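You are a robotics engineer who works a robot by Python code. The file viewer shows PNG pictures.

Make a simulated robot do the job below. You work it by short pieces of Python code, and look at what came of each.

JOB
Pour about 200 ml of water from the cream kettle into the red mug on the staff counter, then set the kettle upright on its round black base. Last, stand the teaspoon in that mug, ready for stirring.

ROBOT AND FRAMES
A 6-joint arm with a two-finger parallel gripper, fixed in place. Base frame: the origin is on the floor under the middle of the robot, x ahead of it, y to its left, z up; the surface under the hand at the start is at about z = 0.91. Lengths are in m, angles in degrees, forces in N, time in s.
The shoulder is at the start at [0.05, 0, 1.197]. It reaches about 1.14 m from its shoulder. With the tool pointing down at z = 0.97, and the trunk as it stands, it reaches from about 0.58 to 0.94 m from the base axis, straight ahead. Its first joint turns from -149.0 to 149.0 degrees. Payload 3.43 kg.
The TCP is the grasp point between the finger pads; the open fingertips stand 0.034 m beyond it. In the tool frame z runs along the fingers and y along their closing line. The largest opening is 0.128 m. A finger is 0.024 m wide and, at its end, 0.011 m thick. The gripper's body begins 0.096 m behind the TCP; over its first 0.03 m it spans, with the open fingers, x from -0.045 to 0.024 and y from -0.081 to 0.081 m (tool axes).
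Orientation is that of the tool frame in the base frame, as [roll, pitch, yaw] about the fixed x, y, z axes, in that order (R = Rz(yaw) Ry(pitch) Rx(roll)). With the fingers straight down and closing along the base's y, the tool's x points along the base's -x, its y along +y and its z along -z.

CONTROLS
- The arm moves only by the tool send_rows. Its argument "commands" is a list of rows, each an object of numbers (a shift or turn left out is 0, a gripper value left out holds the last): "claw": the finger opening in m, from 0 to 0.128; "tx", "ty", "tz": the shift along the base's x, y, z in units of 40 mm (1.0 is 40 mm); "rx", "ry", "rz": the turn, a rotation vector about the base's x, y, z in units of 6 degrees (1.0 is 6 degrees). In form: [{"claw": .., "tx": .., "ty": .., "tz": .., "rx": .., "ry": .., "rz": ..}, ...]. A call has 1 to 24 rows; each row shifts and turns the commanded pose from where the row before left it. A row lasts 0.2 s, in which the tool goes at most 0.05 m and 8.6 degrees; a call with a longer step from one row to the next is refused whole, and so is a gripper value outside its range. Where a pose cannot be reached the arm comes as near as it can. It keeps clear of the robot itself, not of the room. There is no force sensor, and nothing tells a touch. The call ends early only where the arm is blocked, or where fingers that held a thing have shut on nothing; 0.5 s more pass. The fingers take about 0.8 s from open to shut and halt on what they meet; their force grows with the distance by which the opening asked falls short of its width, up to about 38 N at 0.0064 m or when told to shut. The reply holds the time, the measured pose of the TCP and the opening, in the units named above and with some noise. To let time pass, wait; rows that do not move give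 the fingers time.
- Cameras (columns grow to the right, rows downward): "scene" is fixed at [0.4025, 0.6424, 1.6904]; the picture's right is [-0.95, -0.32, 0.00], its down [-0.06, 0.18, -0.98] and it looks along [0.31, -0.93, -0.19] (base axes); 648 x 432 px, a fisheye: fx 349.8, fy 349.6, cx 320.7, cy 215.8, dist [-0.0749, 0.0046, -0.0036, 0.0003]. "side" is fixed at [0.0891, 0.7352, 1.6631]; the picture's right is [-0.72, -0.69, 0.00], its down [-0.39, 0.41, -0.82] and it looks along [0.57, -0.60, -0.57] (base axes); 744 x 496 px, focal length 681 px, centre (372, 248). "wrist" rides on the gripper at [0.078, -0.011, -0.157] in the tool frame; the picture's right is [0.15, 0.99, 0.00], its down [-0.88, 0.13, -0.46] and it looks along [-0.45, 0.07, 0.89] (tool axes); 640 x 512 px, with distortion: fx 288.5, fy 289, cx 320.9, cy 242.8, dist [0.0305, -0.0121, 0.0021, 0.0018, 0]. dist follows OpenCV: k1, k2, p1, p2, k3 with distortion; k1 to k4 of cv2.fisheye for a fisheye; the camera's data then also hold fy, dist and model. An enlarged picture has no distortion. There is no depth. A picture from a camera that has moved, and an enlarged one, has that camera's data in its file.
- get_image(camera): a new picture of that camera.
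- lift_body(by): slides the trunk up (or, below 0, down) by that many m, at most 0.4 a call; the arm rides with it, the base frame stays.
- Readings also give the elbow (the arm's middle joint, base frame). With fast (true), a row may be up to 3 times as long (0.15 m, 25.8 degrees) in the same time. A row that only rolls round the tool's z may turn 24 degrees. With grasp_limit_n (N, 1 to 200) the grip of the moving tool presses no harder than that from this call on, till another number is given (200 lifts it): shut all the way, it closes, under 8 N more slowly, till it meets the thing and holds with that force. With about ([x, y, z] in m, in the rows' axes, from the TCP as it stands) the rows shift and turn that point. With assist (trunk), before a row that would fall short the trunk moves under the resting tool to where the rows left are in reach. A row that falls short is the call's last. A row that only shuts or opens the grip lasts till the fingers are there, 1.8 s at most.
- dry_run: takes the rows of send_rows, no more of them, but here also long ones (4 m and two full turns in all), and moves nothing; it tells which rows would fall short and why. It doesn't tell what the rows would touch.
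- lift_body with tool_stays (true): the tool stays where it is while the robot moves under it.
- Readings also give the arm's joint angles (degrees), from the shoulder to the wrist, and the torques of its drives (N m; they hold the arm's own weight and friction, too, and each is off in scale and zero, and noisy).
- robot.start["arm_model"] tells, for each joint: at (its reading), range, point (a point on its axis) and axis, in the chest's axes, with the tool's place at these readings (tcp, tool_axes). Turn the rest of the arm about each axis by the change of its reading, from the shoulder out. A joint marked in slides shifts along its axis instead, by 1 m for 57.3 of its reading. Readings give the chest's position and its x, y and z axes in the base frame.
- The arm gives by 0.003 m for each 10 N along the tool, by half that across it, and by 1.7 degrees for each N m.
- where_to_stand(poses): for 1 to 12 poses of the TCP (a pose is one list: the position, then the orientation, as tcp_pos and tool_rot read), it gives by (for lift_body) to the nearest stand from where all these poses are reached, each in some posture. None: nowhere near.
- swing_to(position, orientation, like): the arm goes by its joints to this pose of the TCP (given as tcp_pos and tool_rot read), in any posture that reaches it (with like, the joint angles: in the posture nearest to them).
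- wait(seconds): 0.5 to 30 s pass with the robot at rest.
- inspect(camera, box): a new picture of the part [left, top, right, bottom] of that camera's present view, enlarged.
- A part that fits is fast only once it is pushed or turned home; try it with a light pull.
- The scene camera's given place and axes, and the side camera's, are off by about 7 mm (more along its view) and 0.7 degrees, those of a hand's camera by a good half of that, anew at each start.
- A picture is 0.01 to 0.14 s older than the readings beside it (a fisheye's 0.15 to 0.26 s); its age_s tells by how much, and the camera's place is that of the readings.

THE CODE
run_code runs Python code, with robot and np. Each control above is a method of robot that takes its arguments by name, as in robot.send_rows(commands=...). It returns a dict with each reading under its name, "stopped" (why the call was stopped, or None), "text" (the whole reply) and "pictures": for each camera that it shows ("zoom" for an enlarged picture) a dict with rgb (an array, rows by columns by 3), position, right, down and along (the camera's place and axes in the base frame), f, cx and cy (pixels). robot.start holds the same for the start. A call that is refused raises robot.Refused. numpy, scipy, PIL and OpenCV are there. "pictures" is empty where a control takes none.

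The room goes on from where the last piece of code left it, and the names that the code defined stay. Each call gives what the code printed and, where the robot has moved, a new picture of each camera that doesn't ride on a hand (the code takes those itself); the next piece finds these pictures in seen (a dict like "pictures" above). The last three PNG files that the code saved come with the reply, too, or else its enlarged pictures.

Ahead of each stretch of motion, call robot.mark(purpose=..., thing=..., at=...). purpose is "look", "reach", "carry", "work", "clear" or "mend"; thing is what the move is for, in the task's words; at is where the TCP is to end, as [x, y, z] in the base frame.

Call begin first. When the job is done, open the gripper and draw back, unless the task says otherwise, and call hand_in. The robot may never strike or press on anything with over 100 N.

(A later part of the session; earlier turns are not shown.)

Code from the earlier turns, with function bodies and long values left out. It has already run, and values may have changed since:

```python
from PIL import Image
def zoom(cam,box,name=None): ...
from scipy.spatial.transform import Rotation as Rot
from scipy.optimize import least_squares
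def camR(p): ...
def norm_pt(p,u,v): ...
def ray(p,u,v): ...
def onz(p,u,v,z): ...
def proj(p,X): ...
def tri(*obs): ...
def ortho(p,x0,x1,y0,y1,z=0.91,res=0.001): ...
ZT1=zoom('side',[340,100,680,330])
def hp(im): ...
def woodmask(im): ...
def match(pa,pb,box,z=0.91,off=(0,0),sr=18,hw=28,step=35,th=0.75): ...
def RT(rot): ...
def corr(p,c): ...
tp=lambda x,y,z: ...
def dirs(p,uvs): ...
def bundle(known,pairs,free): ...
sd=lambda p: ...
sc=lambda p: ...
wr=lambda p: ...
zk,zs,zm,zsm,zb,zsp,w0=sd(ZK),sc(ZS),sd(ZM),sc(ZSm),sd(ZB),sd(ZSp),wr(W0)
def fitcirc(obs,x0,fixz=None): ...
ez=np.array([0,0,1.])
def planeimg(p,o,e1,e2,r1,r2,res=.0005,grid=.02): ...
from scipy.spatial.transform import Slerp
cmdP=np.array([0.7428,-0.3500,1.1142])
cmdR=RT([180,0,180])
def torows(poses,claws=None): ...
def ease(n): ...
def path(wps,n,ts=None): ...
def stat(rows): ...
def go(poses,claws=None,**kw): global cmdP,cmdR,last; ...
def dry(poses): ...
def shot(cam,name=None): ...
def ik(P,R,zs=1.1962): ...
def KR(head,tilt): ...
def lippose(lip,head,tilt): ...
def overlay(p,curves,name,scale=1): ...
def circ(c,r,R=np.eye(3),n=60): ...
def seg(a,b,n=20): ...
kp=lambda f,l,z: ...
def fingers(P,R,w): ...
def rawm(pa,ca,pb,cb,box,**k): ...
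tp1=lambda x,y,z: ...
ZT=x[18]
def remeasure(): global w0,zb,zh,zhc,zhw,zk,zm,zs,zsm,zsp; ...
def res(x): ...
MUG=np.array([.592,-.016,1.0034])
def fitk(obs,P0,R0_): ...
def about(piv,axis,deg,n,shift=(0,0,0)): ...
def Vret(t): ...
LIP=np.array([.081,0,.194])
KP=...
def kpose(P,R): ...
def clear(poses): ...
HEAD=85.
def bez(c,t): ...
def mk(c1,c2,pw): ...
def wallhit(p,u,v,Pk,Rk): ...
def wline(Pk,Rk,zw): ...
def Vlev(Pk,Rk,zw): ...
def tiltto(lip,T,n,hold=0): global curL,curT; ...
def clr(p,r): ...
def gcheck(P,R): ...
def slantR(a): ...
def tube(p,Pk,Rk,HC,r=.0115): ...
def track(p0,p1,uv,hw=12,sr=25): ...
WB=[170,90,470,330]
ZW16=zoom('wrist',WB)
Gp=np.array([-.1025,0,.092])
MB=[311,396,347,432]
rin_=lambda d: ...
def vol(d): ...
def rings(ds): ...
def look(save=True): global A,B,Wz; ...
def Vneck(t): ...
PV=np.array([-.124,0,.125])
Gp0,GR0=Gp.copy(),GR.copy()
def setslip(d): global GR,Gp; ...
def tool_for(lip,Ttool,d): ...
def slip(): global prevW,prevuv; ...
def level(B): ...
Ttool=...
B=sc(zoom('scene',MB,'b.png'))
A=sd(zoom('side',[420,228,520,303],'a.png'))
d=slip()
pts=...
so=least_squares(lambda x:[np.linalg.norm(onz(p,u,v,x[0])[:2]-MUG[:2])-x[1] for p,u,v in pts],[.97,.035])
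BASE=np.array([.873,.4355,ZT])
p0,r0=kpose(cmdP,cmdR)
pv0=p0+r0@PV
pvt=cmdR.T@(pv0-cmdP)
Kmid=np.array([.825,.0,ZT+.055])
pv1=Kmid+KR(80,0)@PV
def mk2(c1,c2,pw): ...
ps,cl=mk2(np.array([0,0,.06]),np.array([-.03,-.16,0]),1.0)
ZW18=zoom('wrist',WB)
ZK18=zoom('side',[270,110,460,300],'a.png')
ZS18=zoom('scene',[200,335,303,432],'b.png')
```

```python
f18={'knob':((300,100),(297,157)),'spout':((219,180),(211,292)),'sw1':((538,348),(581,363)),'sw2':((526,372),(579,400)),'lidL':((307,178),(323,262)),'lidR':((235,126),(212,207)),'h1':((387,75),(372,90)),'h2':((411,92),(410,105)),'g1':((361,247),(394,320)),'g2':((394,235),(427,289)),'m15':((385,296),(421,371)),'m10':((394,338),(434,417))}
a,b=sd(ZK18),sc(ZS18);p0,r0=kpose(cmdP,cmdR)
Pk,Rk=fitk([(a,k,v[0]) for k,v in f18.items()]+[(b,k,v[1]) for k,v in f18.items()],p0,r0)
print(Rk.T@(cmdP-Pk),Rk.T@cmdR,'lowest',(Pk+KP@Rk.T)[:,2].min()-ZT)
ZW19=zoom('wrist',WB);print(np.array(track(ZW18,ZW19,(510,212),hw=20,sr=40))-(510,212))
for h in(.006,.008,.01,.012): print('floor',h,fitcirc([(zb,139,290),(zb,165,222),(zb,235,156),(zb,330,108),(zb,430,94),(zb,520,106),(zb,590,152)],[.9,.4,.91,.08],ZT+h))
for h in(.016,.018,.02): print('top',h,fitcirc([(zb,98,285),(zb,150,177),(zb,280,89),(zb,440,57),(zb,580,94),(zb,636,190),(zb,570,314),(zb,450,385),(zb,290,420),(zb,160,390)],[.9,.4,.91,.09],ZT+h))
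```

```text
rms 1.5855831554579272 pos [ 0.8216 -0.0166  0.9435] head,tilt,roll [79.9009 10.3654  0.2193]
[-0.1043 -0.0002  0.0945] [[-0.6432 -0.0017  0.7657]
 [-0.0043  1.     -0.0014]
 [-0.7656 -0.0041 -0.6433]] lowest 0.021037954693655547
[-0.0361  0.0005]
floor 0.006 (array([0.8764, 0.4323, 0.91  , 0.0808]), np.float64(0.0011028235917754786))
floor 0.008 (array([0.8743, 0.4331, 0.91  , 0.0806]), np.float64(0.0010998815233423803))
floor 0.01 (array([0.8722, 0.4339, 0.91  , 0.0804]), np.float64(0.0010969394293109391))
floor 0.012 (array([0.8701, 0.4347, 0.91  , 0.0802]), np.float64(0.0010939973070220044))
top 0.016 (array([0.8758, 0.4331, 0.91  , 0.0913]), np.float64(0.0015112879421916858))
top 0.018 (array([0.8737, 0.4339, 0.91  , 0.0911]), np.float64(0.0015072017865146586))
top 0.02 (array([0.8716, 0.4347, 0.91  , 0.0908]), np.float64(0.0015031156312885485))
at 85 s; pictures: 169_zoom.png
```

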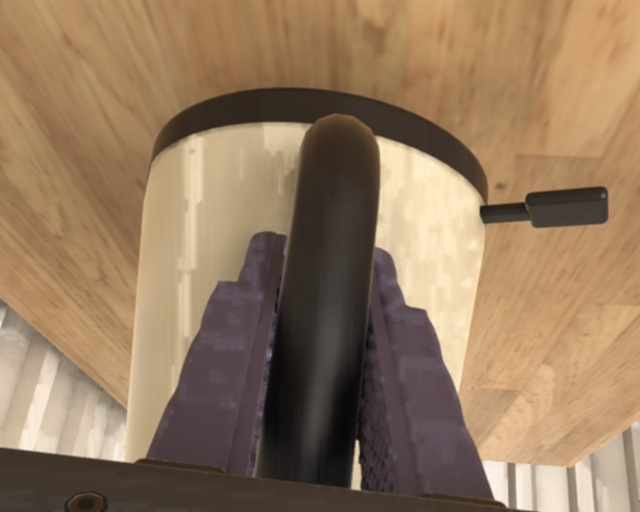

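```python
Gp=Rk.T@(cmdP-Pk);GR=Rk.T@cmdR
HB=72.;Rb=KR(HB,0);BASE=np.array([.873,.4345,ZT])
tgt=(BASE+[0,0,.055]+Rb@Gp,Rb@GR)
sl=Slerp([0,1],Rot.from_matrix([cmdR,tgt[1]]))
ps=[(bez([cmdP,(cmdP+tgt[0])/2+[0,0,.03],tgt[0]],t),sl(min(t,1)).as_matrix()) for t in ease(20)]
print(clear(ps),ik(*tgt),stat(torows(ps)))
robot.mark(purpose='carry',thing='cream kettle',at=[float(v) for v in BASE+[0,0,.01]+Rb@Gp])
go(ps)
ZW20=zoom('wrist',WB);print(np.array(track(ZW18,ZW20,(510,212),hw=20,sr=40))-(510,212))
ZW21=zoom('wrist',[185,60,455,276],'b.png')
ZK20=zoom('side',[10,190,230,425],'a.png')
```

```text
[(66, 22), (66, 23), (66, 26), (70, 29), (78, 33), (91, 38), (107, 42), (130, 46), (157, 50), (187, 53), (219, 55), (251, 56), (282, 57), (311, 58), (337, 57), (359, 57), (378, 56), (391, 56), (399, 55), (402, 55)] [-12.   91.5  13.1  45.4 -68.5 -68.7] (np.float64(0.03422447306516722), np.float64(1.0181142249490354))
t 90.1 stopped None tcp [0.8408, 0.3358, 1.0569] err mm [-0.2071  0.5538 -0.8997] rot err [-0.0841  0.2763  0.0022] grip 0.0228
  q [-12.1, 91.6, 0.0, 13.1, 45.3, -68.7, -68.5] tau [-1.4, 31.91, 0.08, -0.5, 2.24, 1.23, 0.03] chest [0.0007, 0.0009, 1.1972]
[ 0.5316 -0.8593]
at 90 s; pictures: scene, side, b.png, a.png
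```

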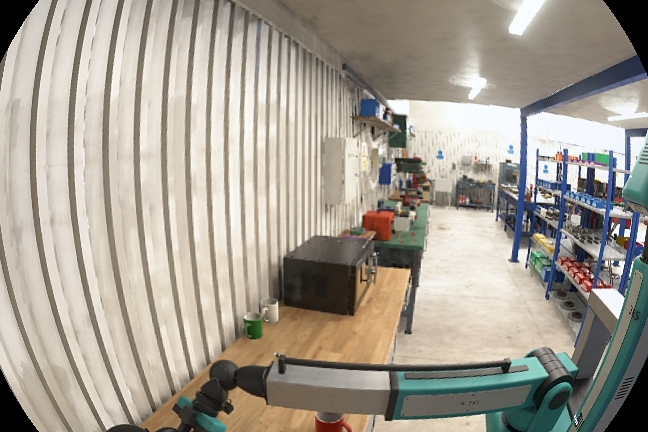

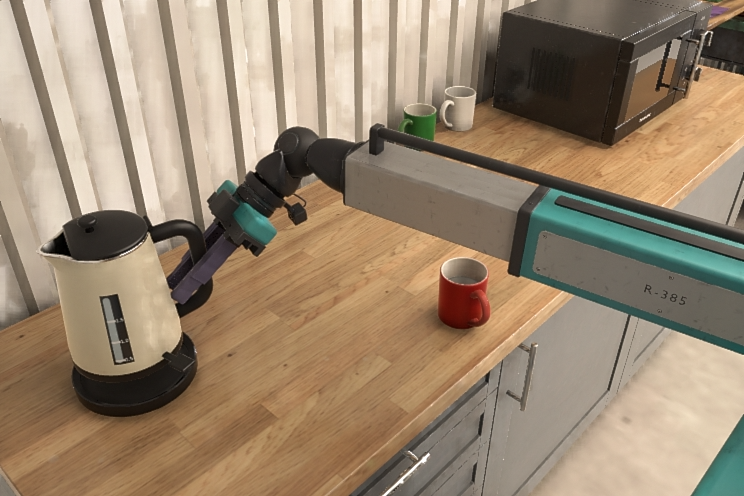

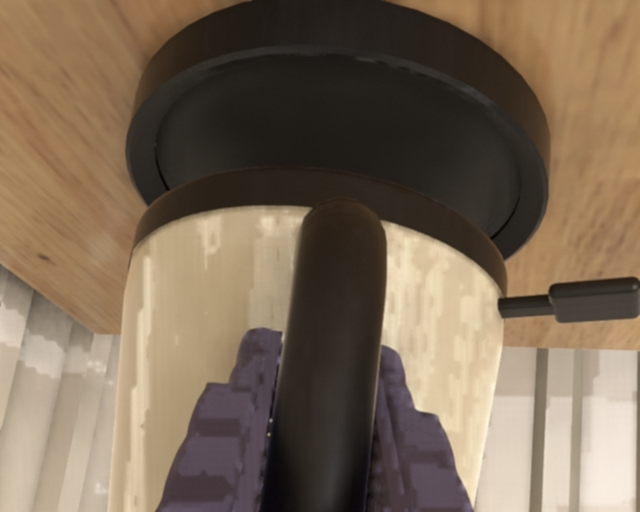

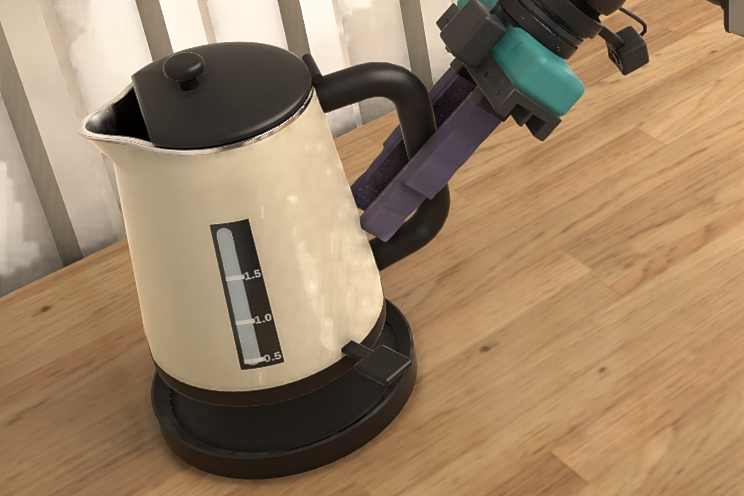

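```python
a,w_=sd(ZK20),wr(ZW21)
f20={'knob':(183,63),'spout':(80,130),'sw1':(411,360),'sw2':(387,381),'lidL':(151,147),'lidR':(131,74),'h1':(305,56),'h2':(318,81),'g1':(209,225),'g2':(247,219),'m15':(235,278),'m10':(245,322)}
p0,r0=kpose(cmdP,cmdR)
Pk,Rk=fitk([(a,k,v) for k,v in f20.items()],p0,r0)
ringW=[(w_,133,251),(w_,160,226),(w_,210,210),(w_,260,205),(w_,305,206),(w_,385,221),(w_,440,241),(w_,480,266),(w_,502,290)]
ringS=[(a,155,363),(a,180,382),(a,230,391),(a,290,383),(a,335,362),(a,372,329),(a,384,303)]
print('kettle ring top both',fitcirc(ringW+ringS,[.873,.434,.98,.079]))
rimW=[(w_,126,150),(w_,145,101),(w_,200,65),(w_,300,45),(w_,400,56),(w_,490,95),(w_,540,150),(w_,547,200),(w_,510,256),(w_,145,203)]
rimS=[(zb,98,285),(zb,150,177),(zb,280,89),(zb,440,57),(zb,580,94),(zb,636,190),(zb,570,314),(zb,450,385),(zb,290,420),(zb,160,390)]
print('base rim both',fitcirc(rimW+rimS,[.873,.434,.927,.09]))
for z in(.978,.981): print('kettle W',z,fitcirc(ringW,[.873,.434,.98,.079],z),'S',fitcirc(ringS,[.873,.434,.98,.079],z))
for z in(.926,.929): print('base W',z,fitcirc(rimW,[.873,.434,.98,.079],z),'S',fitcirc(rimS,[.873,.434,.98,.079],z))
kc=fitcirc(ringW+ringS,[.873,.434,.98,.079])[0];bc=fitcirc(rimW+rimS,[.873,.434,.927,.09])[0]
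cur=[circ(kc[:3],kc[3],n=120),circ(bc[:3],bc[3],n=120),circ([kc[0],kc[1],ZT+.011],.0795,n=120)]
def bright(p): q=dict(p);q['rgb']=(255*(p['rgb']/255.)**.55).astype(np.uint8);return q
overlay(bright(w_),cur,'a.png',1.6);overlay(bright(sd(zoom('side',[55,310,215,425]))),cur,'b.png',1.4);
```

```text
rms 1.9949779782586092 pos [0.8756 0.433  0.9648] head,tilt,roll [71.2502  0.2804 -1.0498]
kettle ring top both (array([0.8725, 0.4367, 0.9813, 0.0802]), np.float64(0.0010125903093335942))
base rim both (array([0.8702, 0.4356, 0.9301, 0.0907]), np.float64(0.0016146775290323961))
kettle W 0.978 (array([0.8748, 0.4425, 0.98  , 0.0811]), np.float64(0.00031768212575492005)) S (array([0.876 , 0.4348, 0.98  , 0.0809]), np.float64(0.0005586460880192962))
kettle W 0.981 (array([0.8729, 0.4358, 0.98  , 0.0791]), np.float64(0.00030993622036996904)) S (array([0.8726, 0.4361, 0.98  , 0.0806]), np.float64(0.000556202968966496))
base W 0.926 (array([0.8726, 0.4428, 0.98  , 0.0934]), np.float64(0.0008816554820988143)) S (array([0.874 , 0.4338, 0.98  , 0.0911]), np.float64(0.001507754067079356))
base W 0.929 (array([0.8713, 0.4381, 0.98  , 0.0918]), np.float64(0.0008665422514675669)) S (array([0.8708, 0.435 , 0.98  , 0.0907]), np.float64(0.0015016249422561412))
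at 90 s; pictures: a.png, b.png
```

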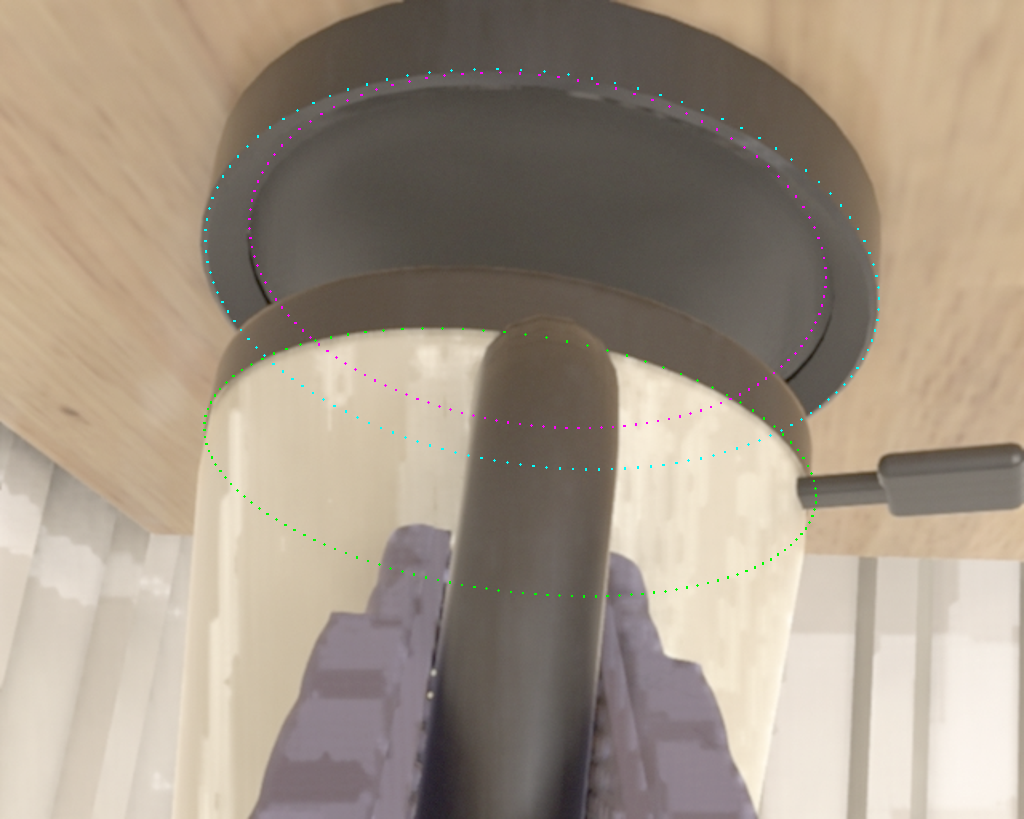

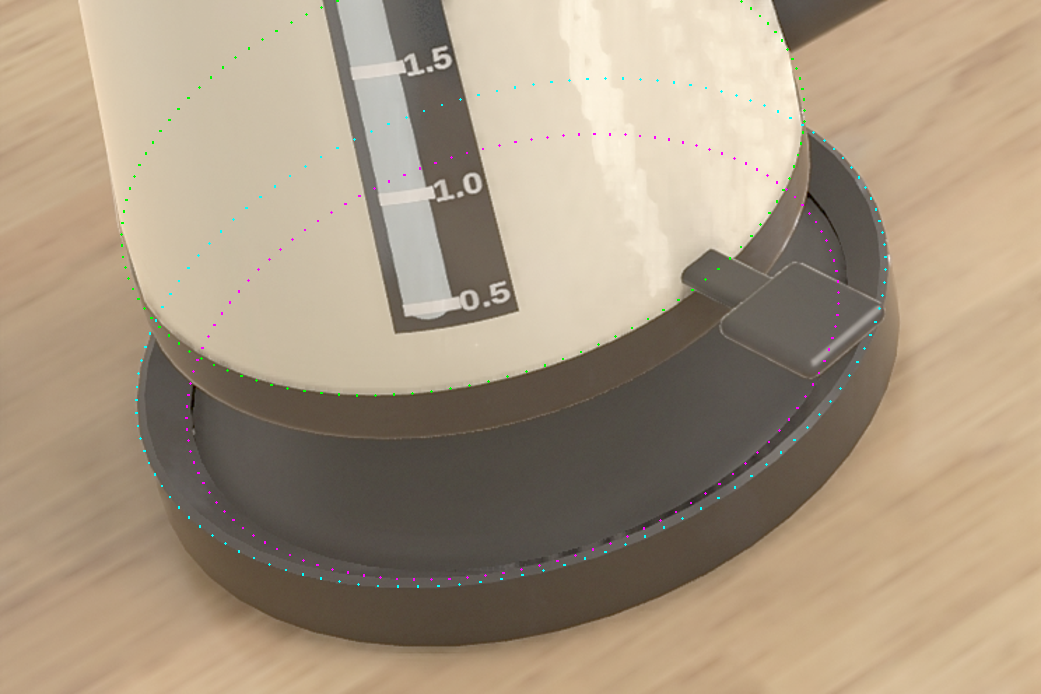

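```python
Pset=cmdP+[-.0017,-.0013,-.0445]
robot.mark(purpose='carry',thing='cream kettle',at=[float(v) for v in Pset])
sl_=[(bez([cmdP,cmdP+[-.0025,-.002,-.028],Pset],t),cmdR) for t in ease(9)]
go(sl_)
ZW22=zoom('wrist',WB);print(np.array(track(ZW18,ZW22,(510,212),hw=20,sr=40))-(510,212))
Image.fromarray(bright(zoom('wrist',[185,60,455,276]))['rgb']).save('b.png')
Image.fromarray(bright(zoom('side',[55,310,215,425]))['rgb']).save('a.png')
```

```text
t 92.1 stopped None tcp [0.8377, 0.3336, 1.0182] err mm [-1.6071 -0.3462  4.9003] rot err [ 0.7528 -0.0618 -0.1729] grip 0.0228
  q [-11.7, 88.3, 0.0, 12.9, 47.1, -66.4, -71.5] tau [-1.69, 20.22, 0.7, -1.71, 0.68, 0.31, -0.06] chest [-0.0008, 0.0008, 1.1952]
[ 2.2965 -1.1994]
at 92 s; pictures: scene, side, b.png, a.png
```

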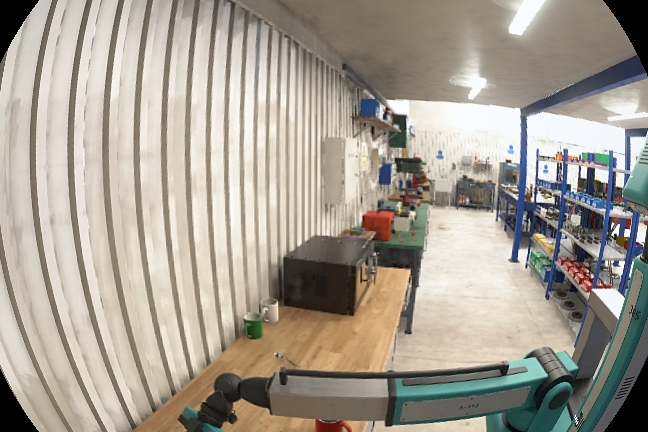

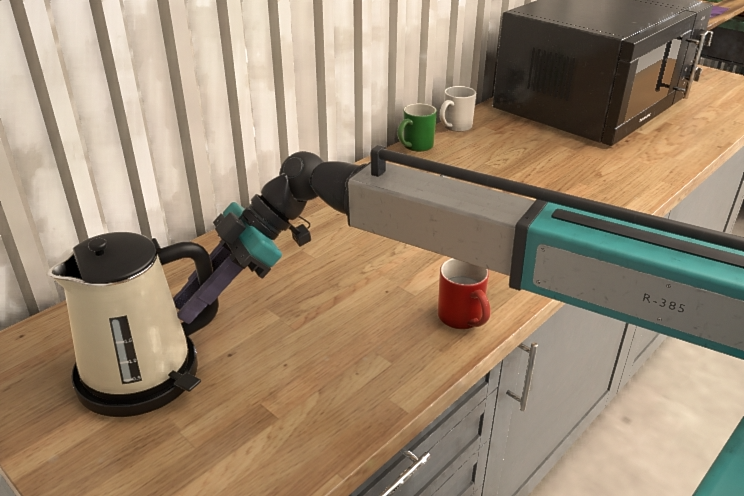

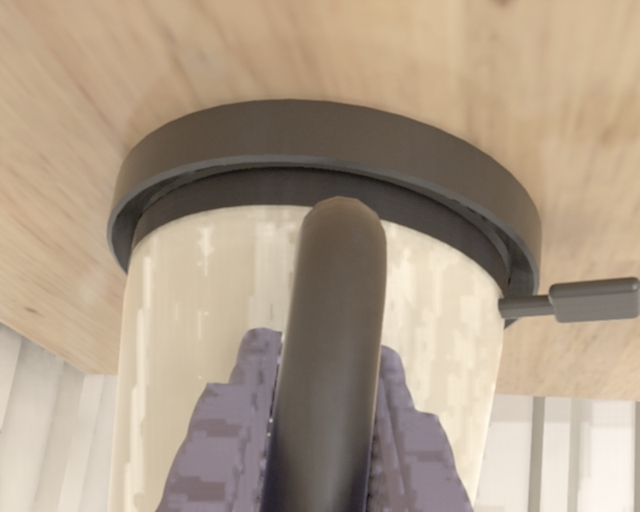

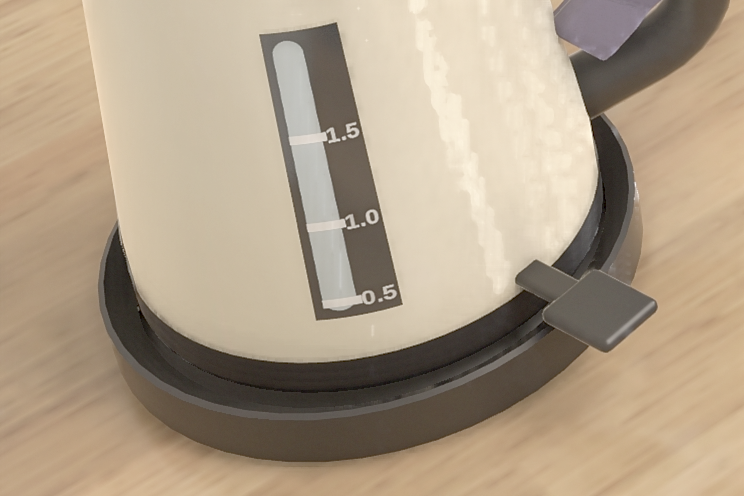

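```python
TAIL=np.array([.7946,-.3158,.9101]);TIP=np.array([.9207,-.3655,.9215])
dsp=TIP-TAIL;dsp[2]=0;dsp/=np.linalg.norm(dsp);AZ=np.degrees(np.arctan2(dsp[1],dsp[0]))
Rs=KR(AZ,0)@slantR(0);Ppre=TAIL+dsp*.017;Ppre[2]=ZT+.034+.055
hb=Rb[:,0];Pback=cmdP-hb*.10+[0,0,.045]
robot.mark(purpose='clear',thing='cream kettle',at=[float(v) for v in Pback])
go([(cmdP,cmdR)],[.055])
ps=path([(Pback,cmdR),(Ppre,Rs)],24,ts=[0,.17,1])
print(AZ,stat(torows(ps)),[ik(*p) for p in ps[::4]+ps[-1:]])
```

```text
t 93.9 stopped None tcp [0.839, 0.3339, 1.0122] err mm [-0.3071 -0.0462 -1.0997] rot err [ 0.0279 -0.03    0.0963] grip 0.0545
  q [-12.0, 88.0, 0.0, 12.9, 46.4, -66.0, -71.5] tau [-1.0, 22.32, 0.41, -2.02, 0.73, 0.17, 0.14] chest [-0.0005, 0.001, 1.195]
-21.51096892137438 (np.float64(0.04334935339721677), np.float64(8.129991557180523)) [array([-11.8,  88.2,  13. ,  46.4, -66.3, -71.4]), array([ -7.9,  90.8,  11.1,  46.7, -70.9, -72.2]), array([ -0.3,  93.5,   9.4,  39.2, -74.5, -58.9]), array([  8.2,  96. ,   9.8,  23.7, -80.3, -34.1]), array([ 16.3,  95.7,  13. ,  10.2, -87.6, -15.1]), array([ 21.6,  93.9,  16.6,   1.9, -92.2,  -4. ]), array([ 23. ,  93.3,  17.6,   0. , -93.3,  -1.4])]
at 94 s; pictures: scene, side
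```

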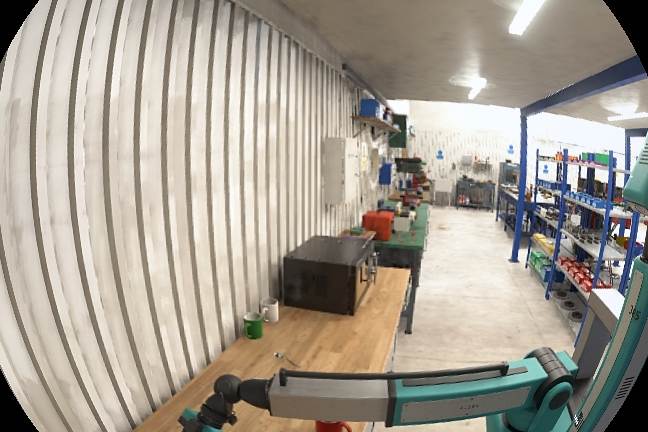

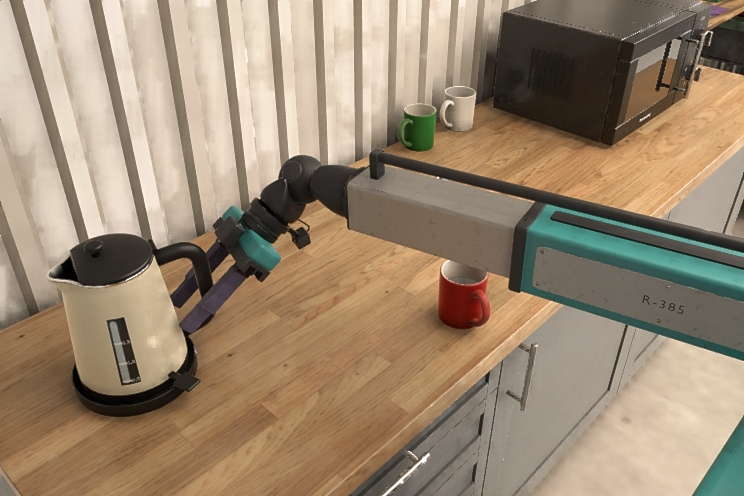

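```python
go(path([(Pback,cmdR)],6))
robot.mark(purpose='reach',thing='teaspoon',at=[float(Ppre[0]),float(Ppre[1]),float(ZT+.035)])
sl=Slerp([0,1],Rot.from_matrix([cmdR,Rs]))
ps=[(bez([cmdP,Ppre*.75+cmdP*.25+[0,0,.06],Ppre],t),sl(min(t,1)).as_matrix()) for t in ease(21)]
print(stat(torows(ps)))
go(ps,[.04]*len(ps))
W3r=robot.get_image(camera='wrist')['pictures']['wrist']
ZW23=zoom('wrist',[220,150,420,320],'a.png');ZSp2=zoom('side',[415,130,525,220],'b.png');ZSc2=zoom('scene',[262,325,322,380],'c.png')
```

```text
t 95.5 stopped None tcp [0.808, 0.239, 1.057] err mm [-0.4054  0.1595 -1.2997] rot err [ 0.0085 -0.0913  0.0197] grip 0.0545
  q [-4.8, 91.5, 0.0, 10.4, 47.3, -73.6, -74.0] tau [-0.7, 20.17, -0.38, -0.05, 0.64, 0.15, -0.09] chest [-0.0006, 0.001, 1.195]
(np.float64(0.04600549260116795), np.float64(7.7267353971003745))
t 100.1 stopped None tcp [0.8095, -0.3227, 0.9959] err mm [-0.9159 -0.6665 -1.3703] rot err [0.2227 0.0201 0.2108] grip 0.0395
  q [23.1, 93.1, 0.0, 17.6, 0.2, -93.3, -1.8] tau [-0.27, 24.01, 0.53, -0.21, 0.19, -0.21, 0.07] chest [-0.0006, 0.0009, 1.195]
at 100 s; pictures: scene, side, a.png, b.png, c.png
```

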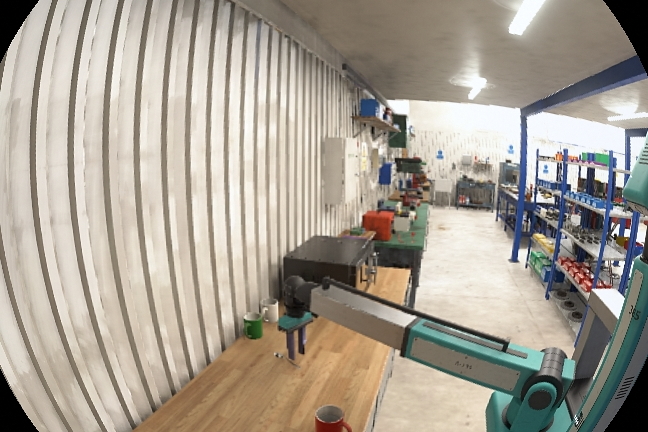

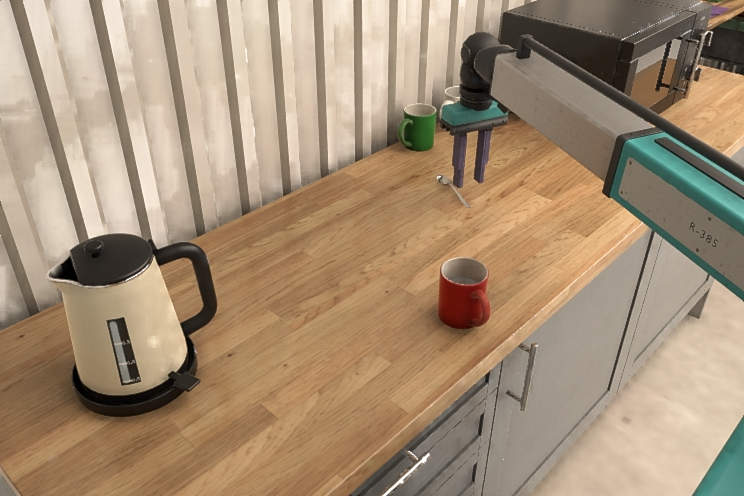

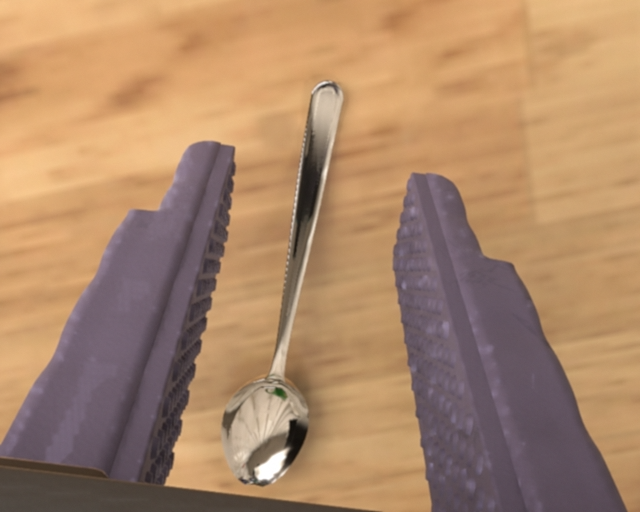

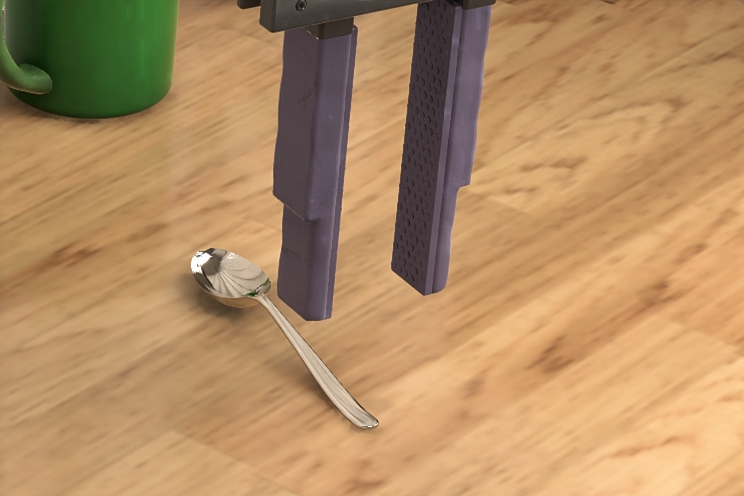

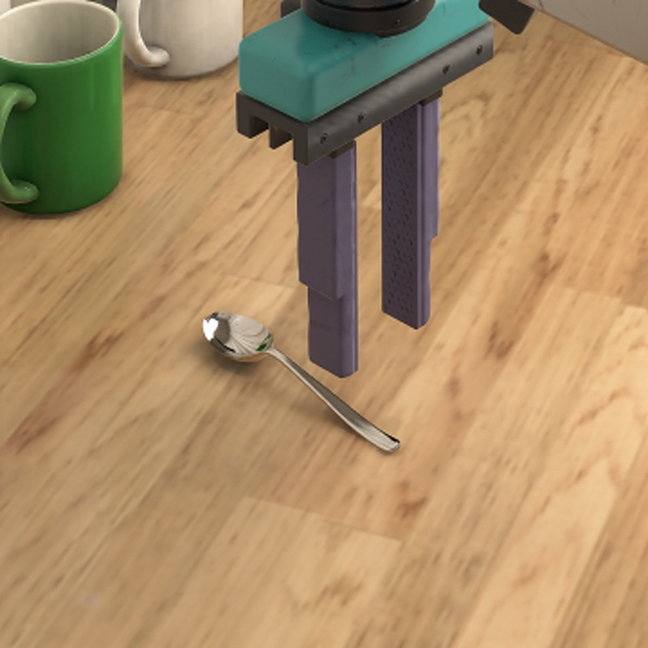

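```python
w_,a,b=wr(ZW23),sd(ZSp2),sc(ZSc2)
loc=lambda X:KR(AZ,0).T@(X-[cmdP[0],cmdP[1],0])
for nm,ob in (('far finger tail corner',((w_,235,147),(a,425,296),(b,416,329))),('near finger tail corner',((w_,412,173),(a,331,318),(b,358,372))),('tail',((w_,328,81),(a,371,426),(b,396,449))),('neck',((w_,277,376),(a,261,296),(b,271,349))),('tip',((w_,253,485),(a,200,251),(b,208,317)))):
    X,e=tri(*ob);print(nm,loc(X),np.round(np.array(e)*1000,1))
print('cmd tips z',cmdP[2]-.034)
ms=match(sd(ZT1),wr(W3r),(0.66,.9,-.5,-.12),z=ZT,step=20,hw=22,sr=8)
Xs=np.array([tri((sd(ZT1),*m[0]),(wr(W3r),*m[1]))[0] for m in ms]);print(len(ms),np.median(Xs[:,2]),Xs[:,2].std())
X0=tri((w_,328,81),(a,371,426))[0];X1=tri((w_,277,376),(a,261,296))[0];n=np.cross(X1-X0,ez);n/=np.linalg.norm(n)
for u,v in((362,418),(347,403),(330,382),(310,358),(290,331),(270,305)):
    o,d_=ray(a,u,v);print(loc(o+d_*((X0-o)@n)/(d_@n)))
for (u1,u2,v) in((311,344,100),(305,336,135),(298,326,180),(291,313,235)): print(loc(onz(w_,u1,v,ZT+.003)),loc(onz(w_,u2,v+4,ZT+.003)))
```

```text
far finger tail corner [-0.0125 -0.021   0.961 ] [0.4 1.1 1. ]
near finger tail corner [-0.013   0.021   0.9609] [0.4 0.8 0.4]
tail [-0.0186  0.001   0.9108] [0.2 0.3 0.4]
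neck [ 0.0724 -0.0015  0.9227] [1.5 1.  0.5]
tip [ 0.1219 -0.0029  0.9182] [0.7 0.4 0.7]
cmd tips z 0.9632703149272566
90 0.9091788015983332 0.0003314236429490132
[-0.0118  0.0007  0.9109]
[-0.0001  0.0004  0.9113]
[0.0136 0.     0.9135]
[ 0.0298 -0.0004  0.9157]
[ 0.0465 -0.0008  0.9193]
[ 0.0633 -0.0012  0.9225]
[-0.0128 -0.0031  0.9113] [-0.0131  0.0064  0.9113]
[-0.0023 -0.0033  0.9113] [-0.0025  0.0058  0.9113]
[ 0.0117 -0.0033  0.9113] [0.0117 0.0051 0.9113]
[ 0.0298 -0.0028  0.9113] [0.0301 0.004  0.9113]
at 100 s; pictures: none, as the robot has not moved
```

```python
Psp=cmdP+KR(AZ,0)@[.004,.0005,-.0517]
robot.mark(purpose='reach',thing='teaspoon',at=[float(v) for v in Psp])
ps=path([(Psp,Rs)],8)
go(ps,[.028]*8)
ZW24=zoom('wrist',[220,150,420,320],'a.png');ZSp3=zoom('side',[425,160,505,220],'b.png');ZSc3=zoom('scene',[262,325,322,380],'c.png')
```

```text
t 102.0 stopped None tcp [0.8128, -0.324, 0.944] err mm [-1.5206 -0.9649 -1.5703] rot err [ 0.3526  0.0755 -0.1896] grip 0.0276
  q [23.0, 89.6, 0.0, 17.7, 0.2, -89.7, -1.3] tau [-0.55, 23.91, -0.12, -2.16, 0.11, -0.1, 0.02] chest [-0.0006, 0.0009, 1.195]
at 102 s; pictures: scene, side, a.png, b.png, c.png
```

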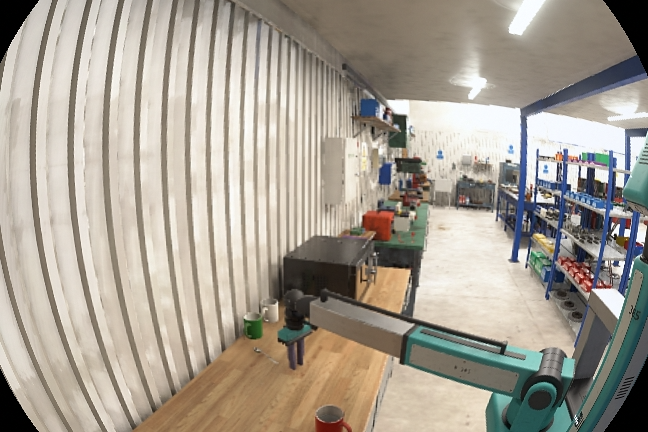

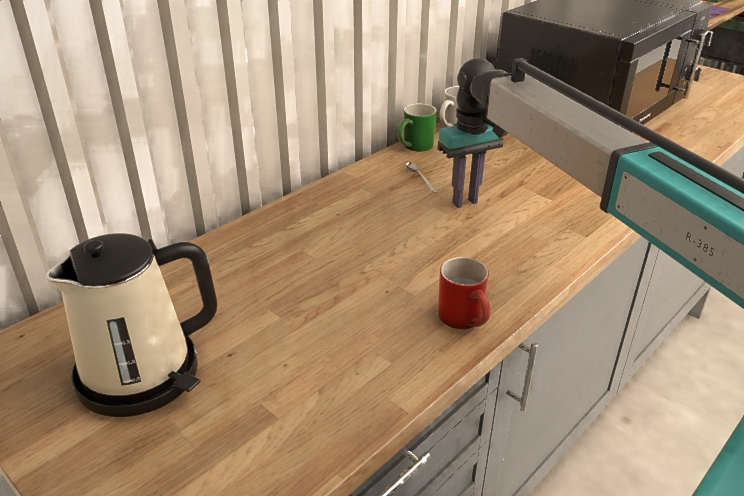

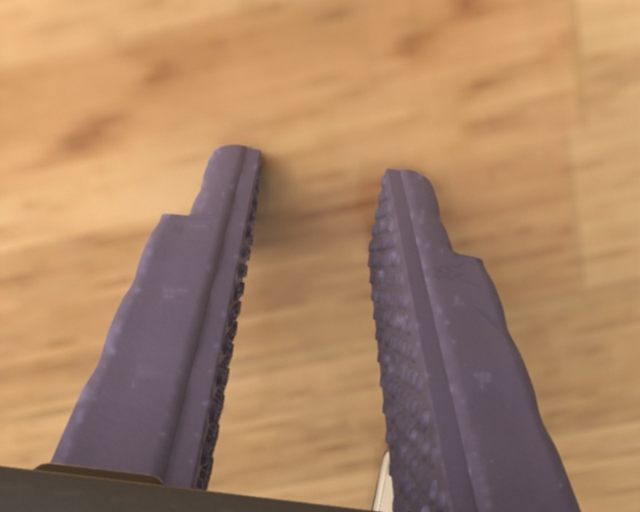

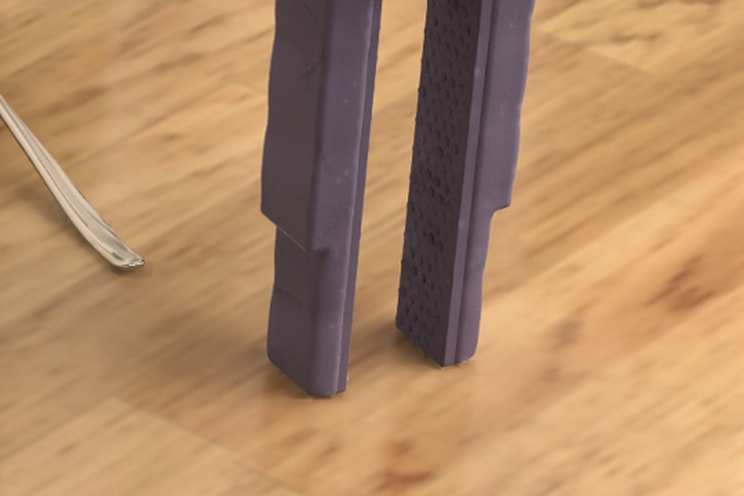

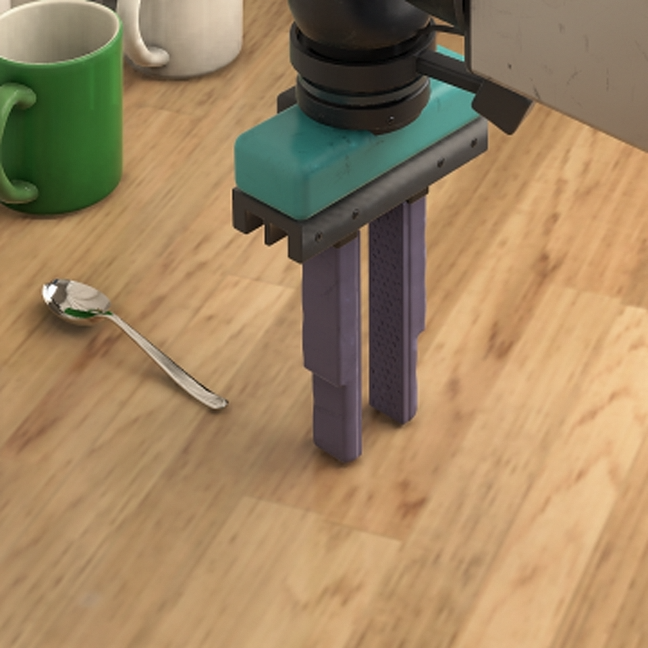

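```python
ZSp4=zoom('side',[385,140,475,205],'a.png');ZSc4=zoom('scene',[240,325,295,380],'b.png');W4=shot('wrist','c.png')
```

```text
at 102 s; pictures: a.png, b.png, c.png
```

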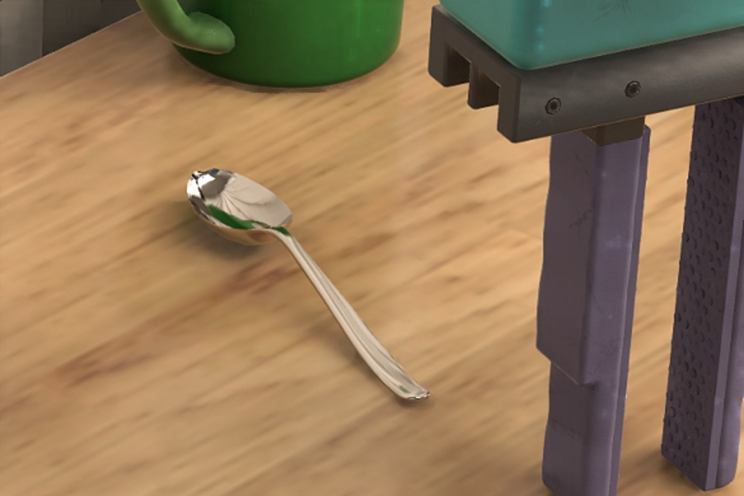

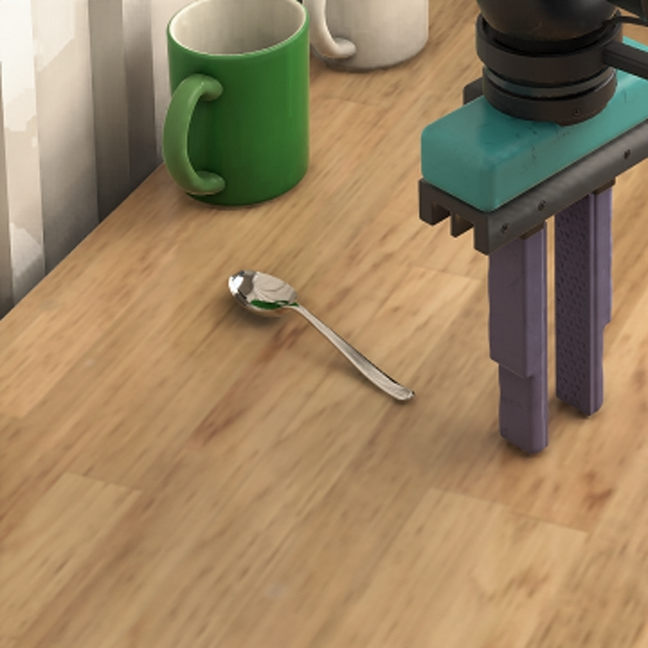

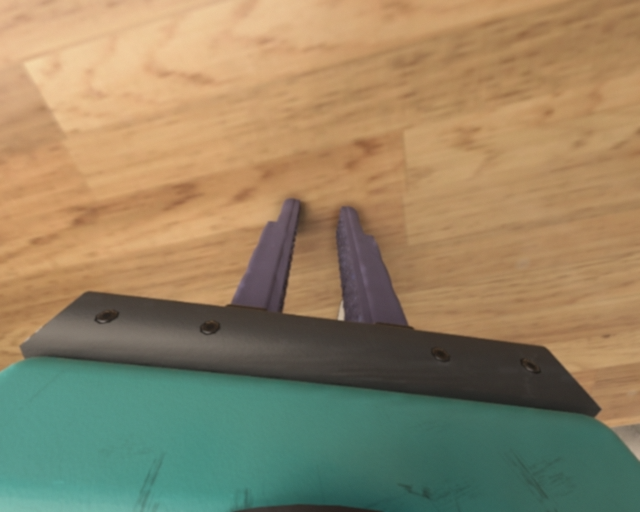

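```python
a4,b4=sd(ZSp4),sc(ZSc4)
sh=[onz(a4,418,397,.9108)-onz(a,371,426,.9108),onz(b4,410,398,.9108)-onz(b,396,449,.9108),onz(a4,283,232,.922)-onz(a,261,296,.922),onz(b4,297,305,.922)-onz(b,271,349,.922),onz(a4,199,172,.92)-onz(a,200,251,.92)]
print(np.array(sh));print(tri((a4,418,397),(b4,410,398))[0],tri((a,371,426),(b,396,449))[0],onz(wr(ZW24),392,449,.9108))
shift=np.mean(sh[:2],0)
for sl_ in(0,3,5,8):
    Rs2=KR(AZ,0)@slantR(sl_);tipc=cmdP+shift-[0,0,.034]+[0,0,.012*np.sin(np.radians(sl_))]+dsp*.002
    print(sl_,ik(tipc-Rs2[:,2]*.034,Rs2),ik(tipc-Rs2[:,2]*.034+[0,0,.03],Rs2))
w3,a3,b3=wr(ZW24),sd(ZSp3),sc(ZSc3)
print(tri((w3,262,151),(a3,443,366)),tri((w3,387,169),(a3,346,390)))
W4r=robot.get_image(camera='wrist')['pictures']['wrist']
ms=match(sd(ZT1),wr(W4r),(0.66,.9,-.5,-.12),z=ZT,step=20,hw=22,sr=8)
Xs=np.array([tri((sd(ZT1),*m[0]),(wr(W4r),*m[1]))[0] for m in ms]);print(len(ms),np.median(Xs[:,2]),Xs[:,2].std())
```

```text
[[ 0.0935 -0.001   0.    ]
 [ 0.0934 -0.0016  0.    ]
 [ 0.0913  0.0007  0.    ]
 [ 0.0917  0.0003  0.    ]
 [ 0.0938  0.0014 -0.    ]]
[ 0.8866 -0.3148  0.9114] [ 0.7936 -0.3143  0.9108] [ 0.8887 -0.319   0.9108]
0 [ 20.7  89.7  22.9   0.  -89.7   0.8] [ 20.7  91.6  22.9   0.  -91.6   0.8]
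3 [ 20.7  89.7  22.   -0.  -86.7   0.8] [ 20.7  91.6  22.   -0.  -88.6   0.8]
5 [ 20.7  89.7  21.5  -0.1 -84.7   0.8] [ 20.7  91.6  21.5  -0.1 -86.6   0.8]
8 [ 20.7  89.6  20.6  -0.1 -81.6   0.8] [ 20.7  91.6  20.7  -0.1 -83.6   0.8]
(array([ 0.7972, -0.3325,  0.9094]), [np.float64(0.0004724244948762502), np.float64(0.0004724244948761264)]) (array([ 0.8079, -0.3049,  0.9098]), [np.float64(0.0005311856010207114), np.float64(0.0005311856010208755)])
72 0.9087024701053716 0.00033962475977177144
at 102 s; pictures: none, as the robot has not moved
```

```python
shift=np.array([.0928,-.0006,0]);Rs2=KR(AZ,0)@slantR(5)
tipc=cmdP+shift-[0,0,.034]+[0,0,.0007]+dsp*.002;Psp2=tipc-Rs2[:,2]*.034
sl=Slerp([0,1],Rot.from_matrix([cmdR,Rs2]))
ps=[(bez([cmdP,cmdP+[.005,0,.045],Psp2+[0,0,.06],Psp2+[0,0,.025],Psp2],t),sl(min(1.4*t,1)).as_matrix()) for t in ease(13)]
print(max(ik(*p)[2] for p in ps));r_=robot.dry_run(commands=torows(ps))['text'];print(r_)
assert 'every row' in r_
robot.mark(purpose='reach',thing='teaspoon',at=[float(v) for v in Psp2])
go(ps,[.034]*len(ps))
ZW25=zoom('wrist',[220,150,420,320],'a.png');ZSp5=zoom('side',[385,140,475,205],'b.png')
```

```text
21.4
every row is in reach
t 104.9 stopped None tcp [0.9056, -0.3232, 0.9452] err mm [-0.6244  0.0819 -0.9409] rot err [ 0.1294  0.0563 -0.1804] grip 0.0336
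  q [20.7, 89.6, 0.0, 21.4, 0.0, -84.7, 1.0] tau [-1.12, 25.59, 0.53, -1.98, 0.1, 0.03, -0.03] chest [-0.0006, 0.0009, 1.195]
at 105 s; pictures: scene, side, a.png, b.png
```

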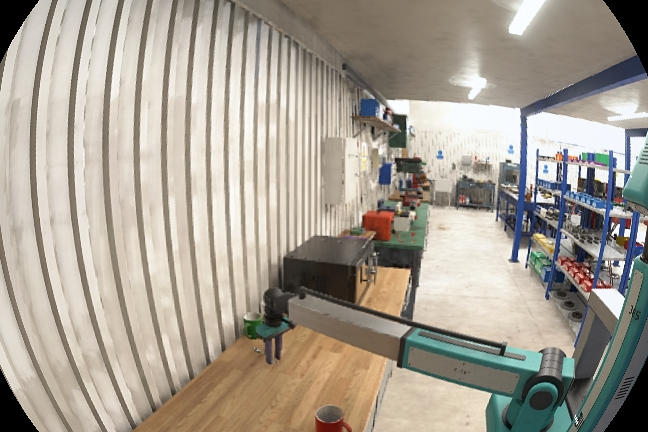

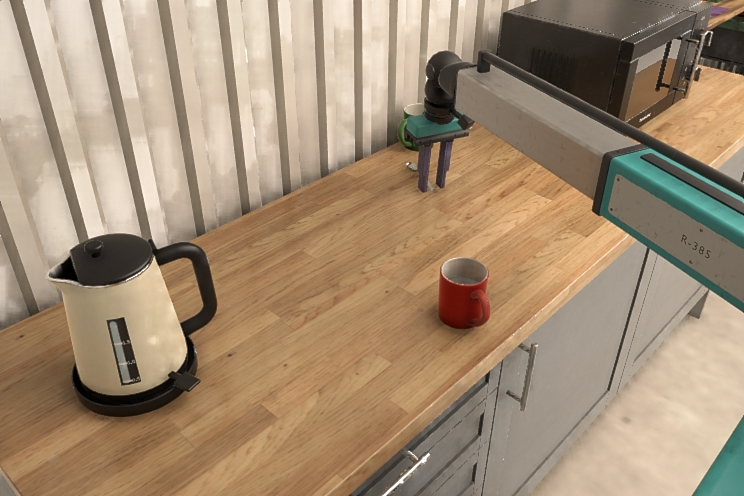

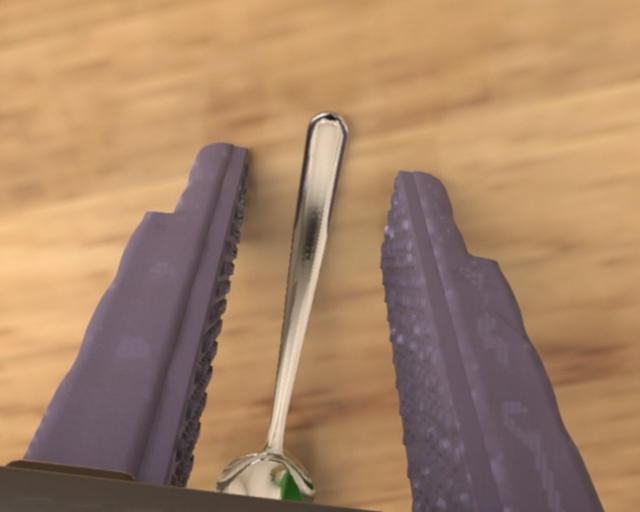

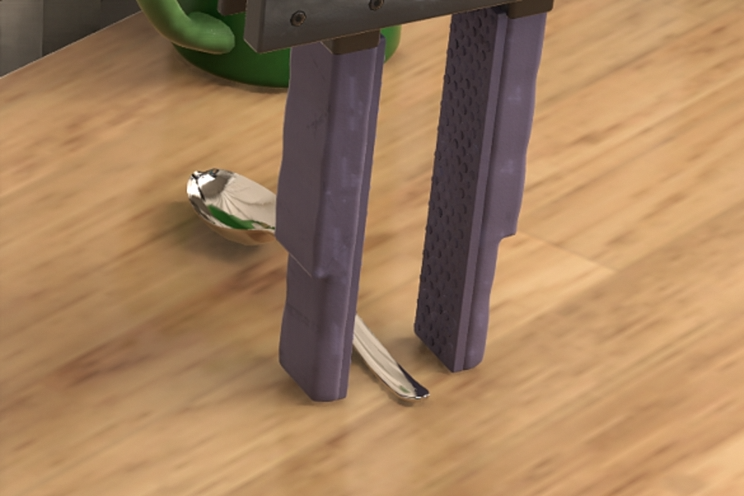

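```python
w5,a5=wr(ZW25),sd(ZSp5)
t1,t2=tri((w5,249,149),(a5,454,372))[0],tri((w5,399,171),(a5,346,397))[0];tl=tri((w5,330,113),(a5,418,397))[0]
W5r=robot.get_image(camera='wrist')['pictures']['wrist']
ms=match(sd(ZT1),wr(W5r),(0.7,1.0,-.5,-.12),z=ZT,step=20,hw=22,sr=8)
zc=np.median([tri((sd(ZT1),*m[0]),(wr(W5r),*m[1]))[0][2] for m in ms]);gap=(t1[2]+t2[2])/2-zc;print(t1,t2,tl,zc,gap)
dz=float(np.clip(gap-.0004,0,.0012))
go([(cmdP-[0,0,dz],cmdR)]*6,[0.0]*6,grasp_limit_n=20)
ZW26=zoom('wrist',[220,150,420,320],'a.png');ZSp6=zoom('side',[385,140,475,205],'b.png')
```

```text
[ 0.8913 -0.3363  0.9095] [ 0.9046 -0.3033  0.9094] [ 0.8871 -0.3157  0.9109] 0.9085192489726741 0.0008868042733695125
t 107.7 stopped None tcp [0.9049, -0.3231, 0.9451] err mm [-1.3244  0.1819 -0.5541] rot err [-0.     0.    -0.189] grip 0.0081
  q [20.7, 89.6, 0.0, 21.3, -0.1, -84.5, 1.0] tau [-1.17, 23.45, 0.53, -1.59, 0.12, -0.28, 0.05] chest [-0.0008, 0.001, 1.195]
at 108 s; pictures: scene, side, a.png, b.png
```

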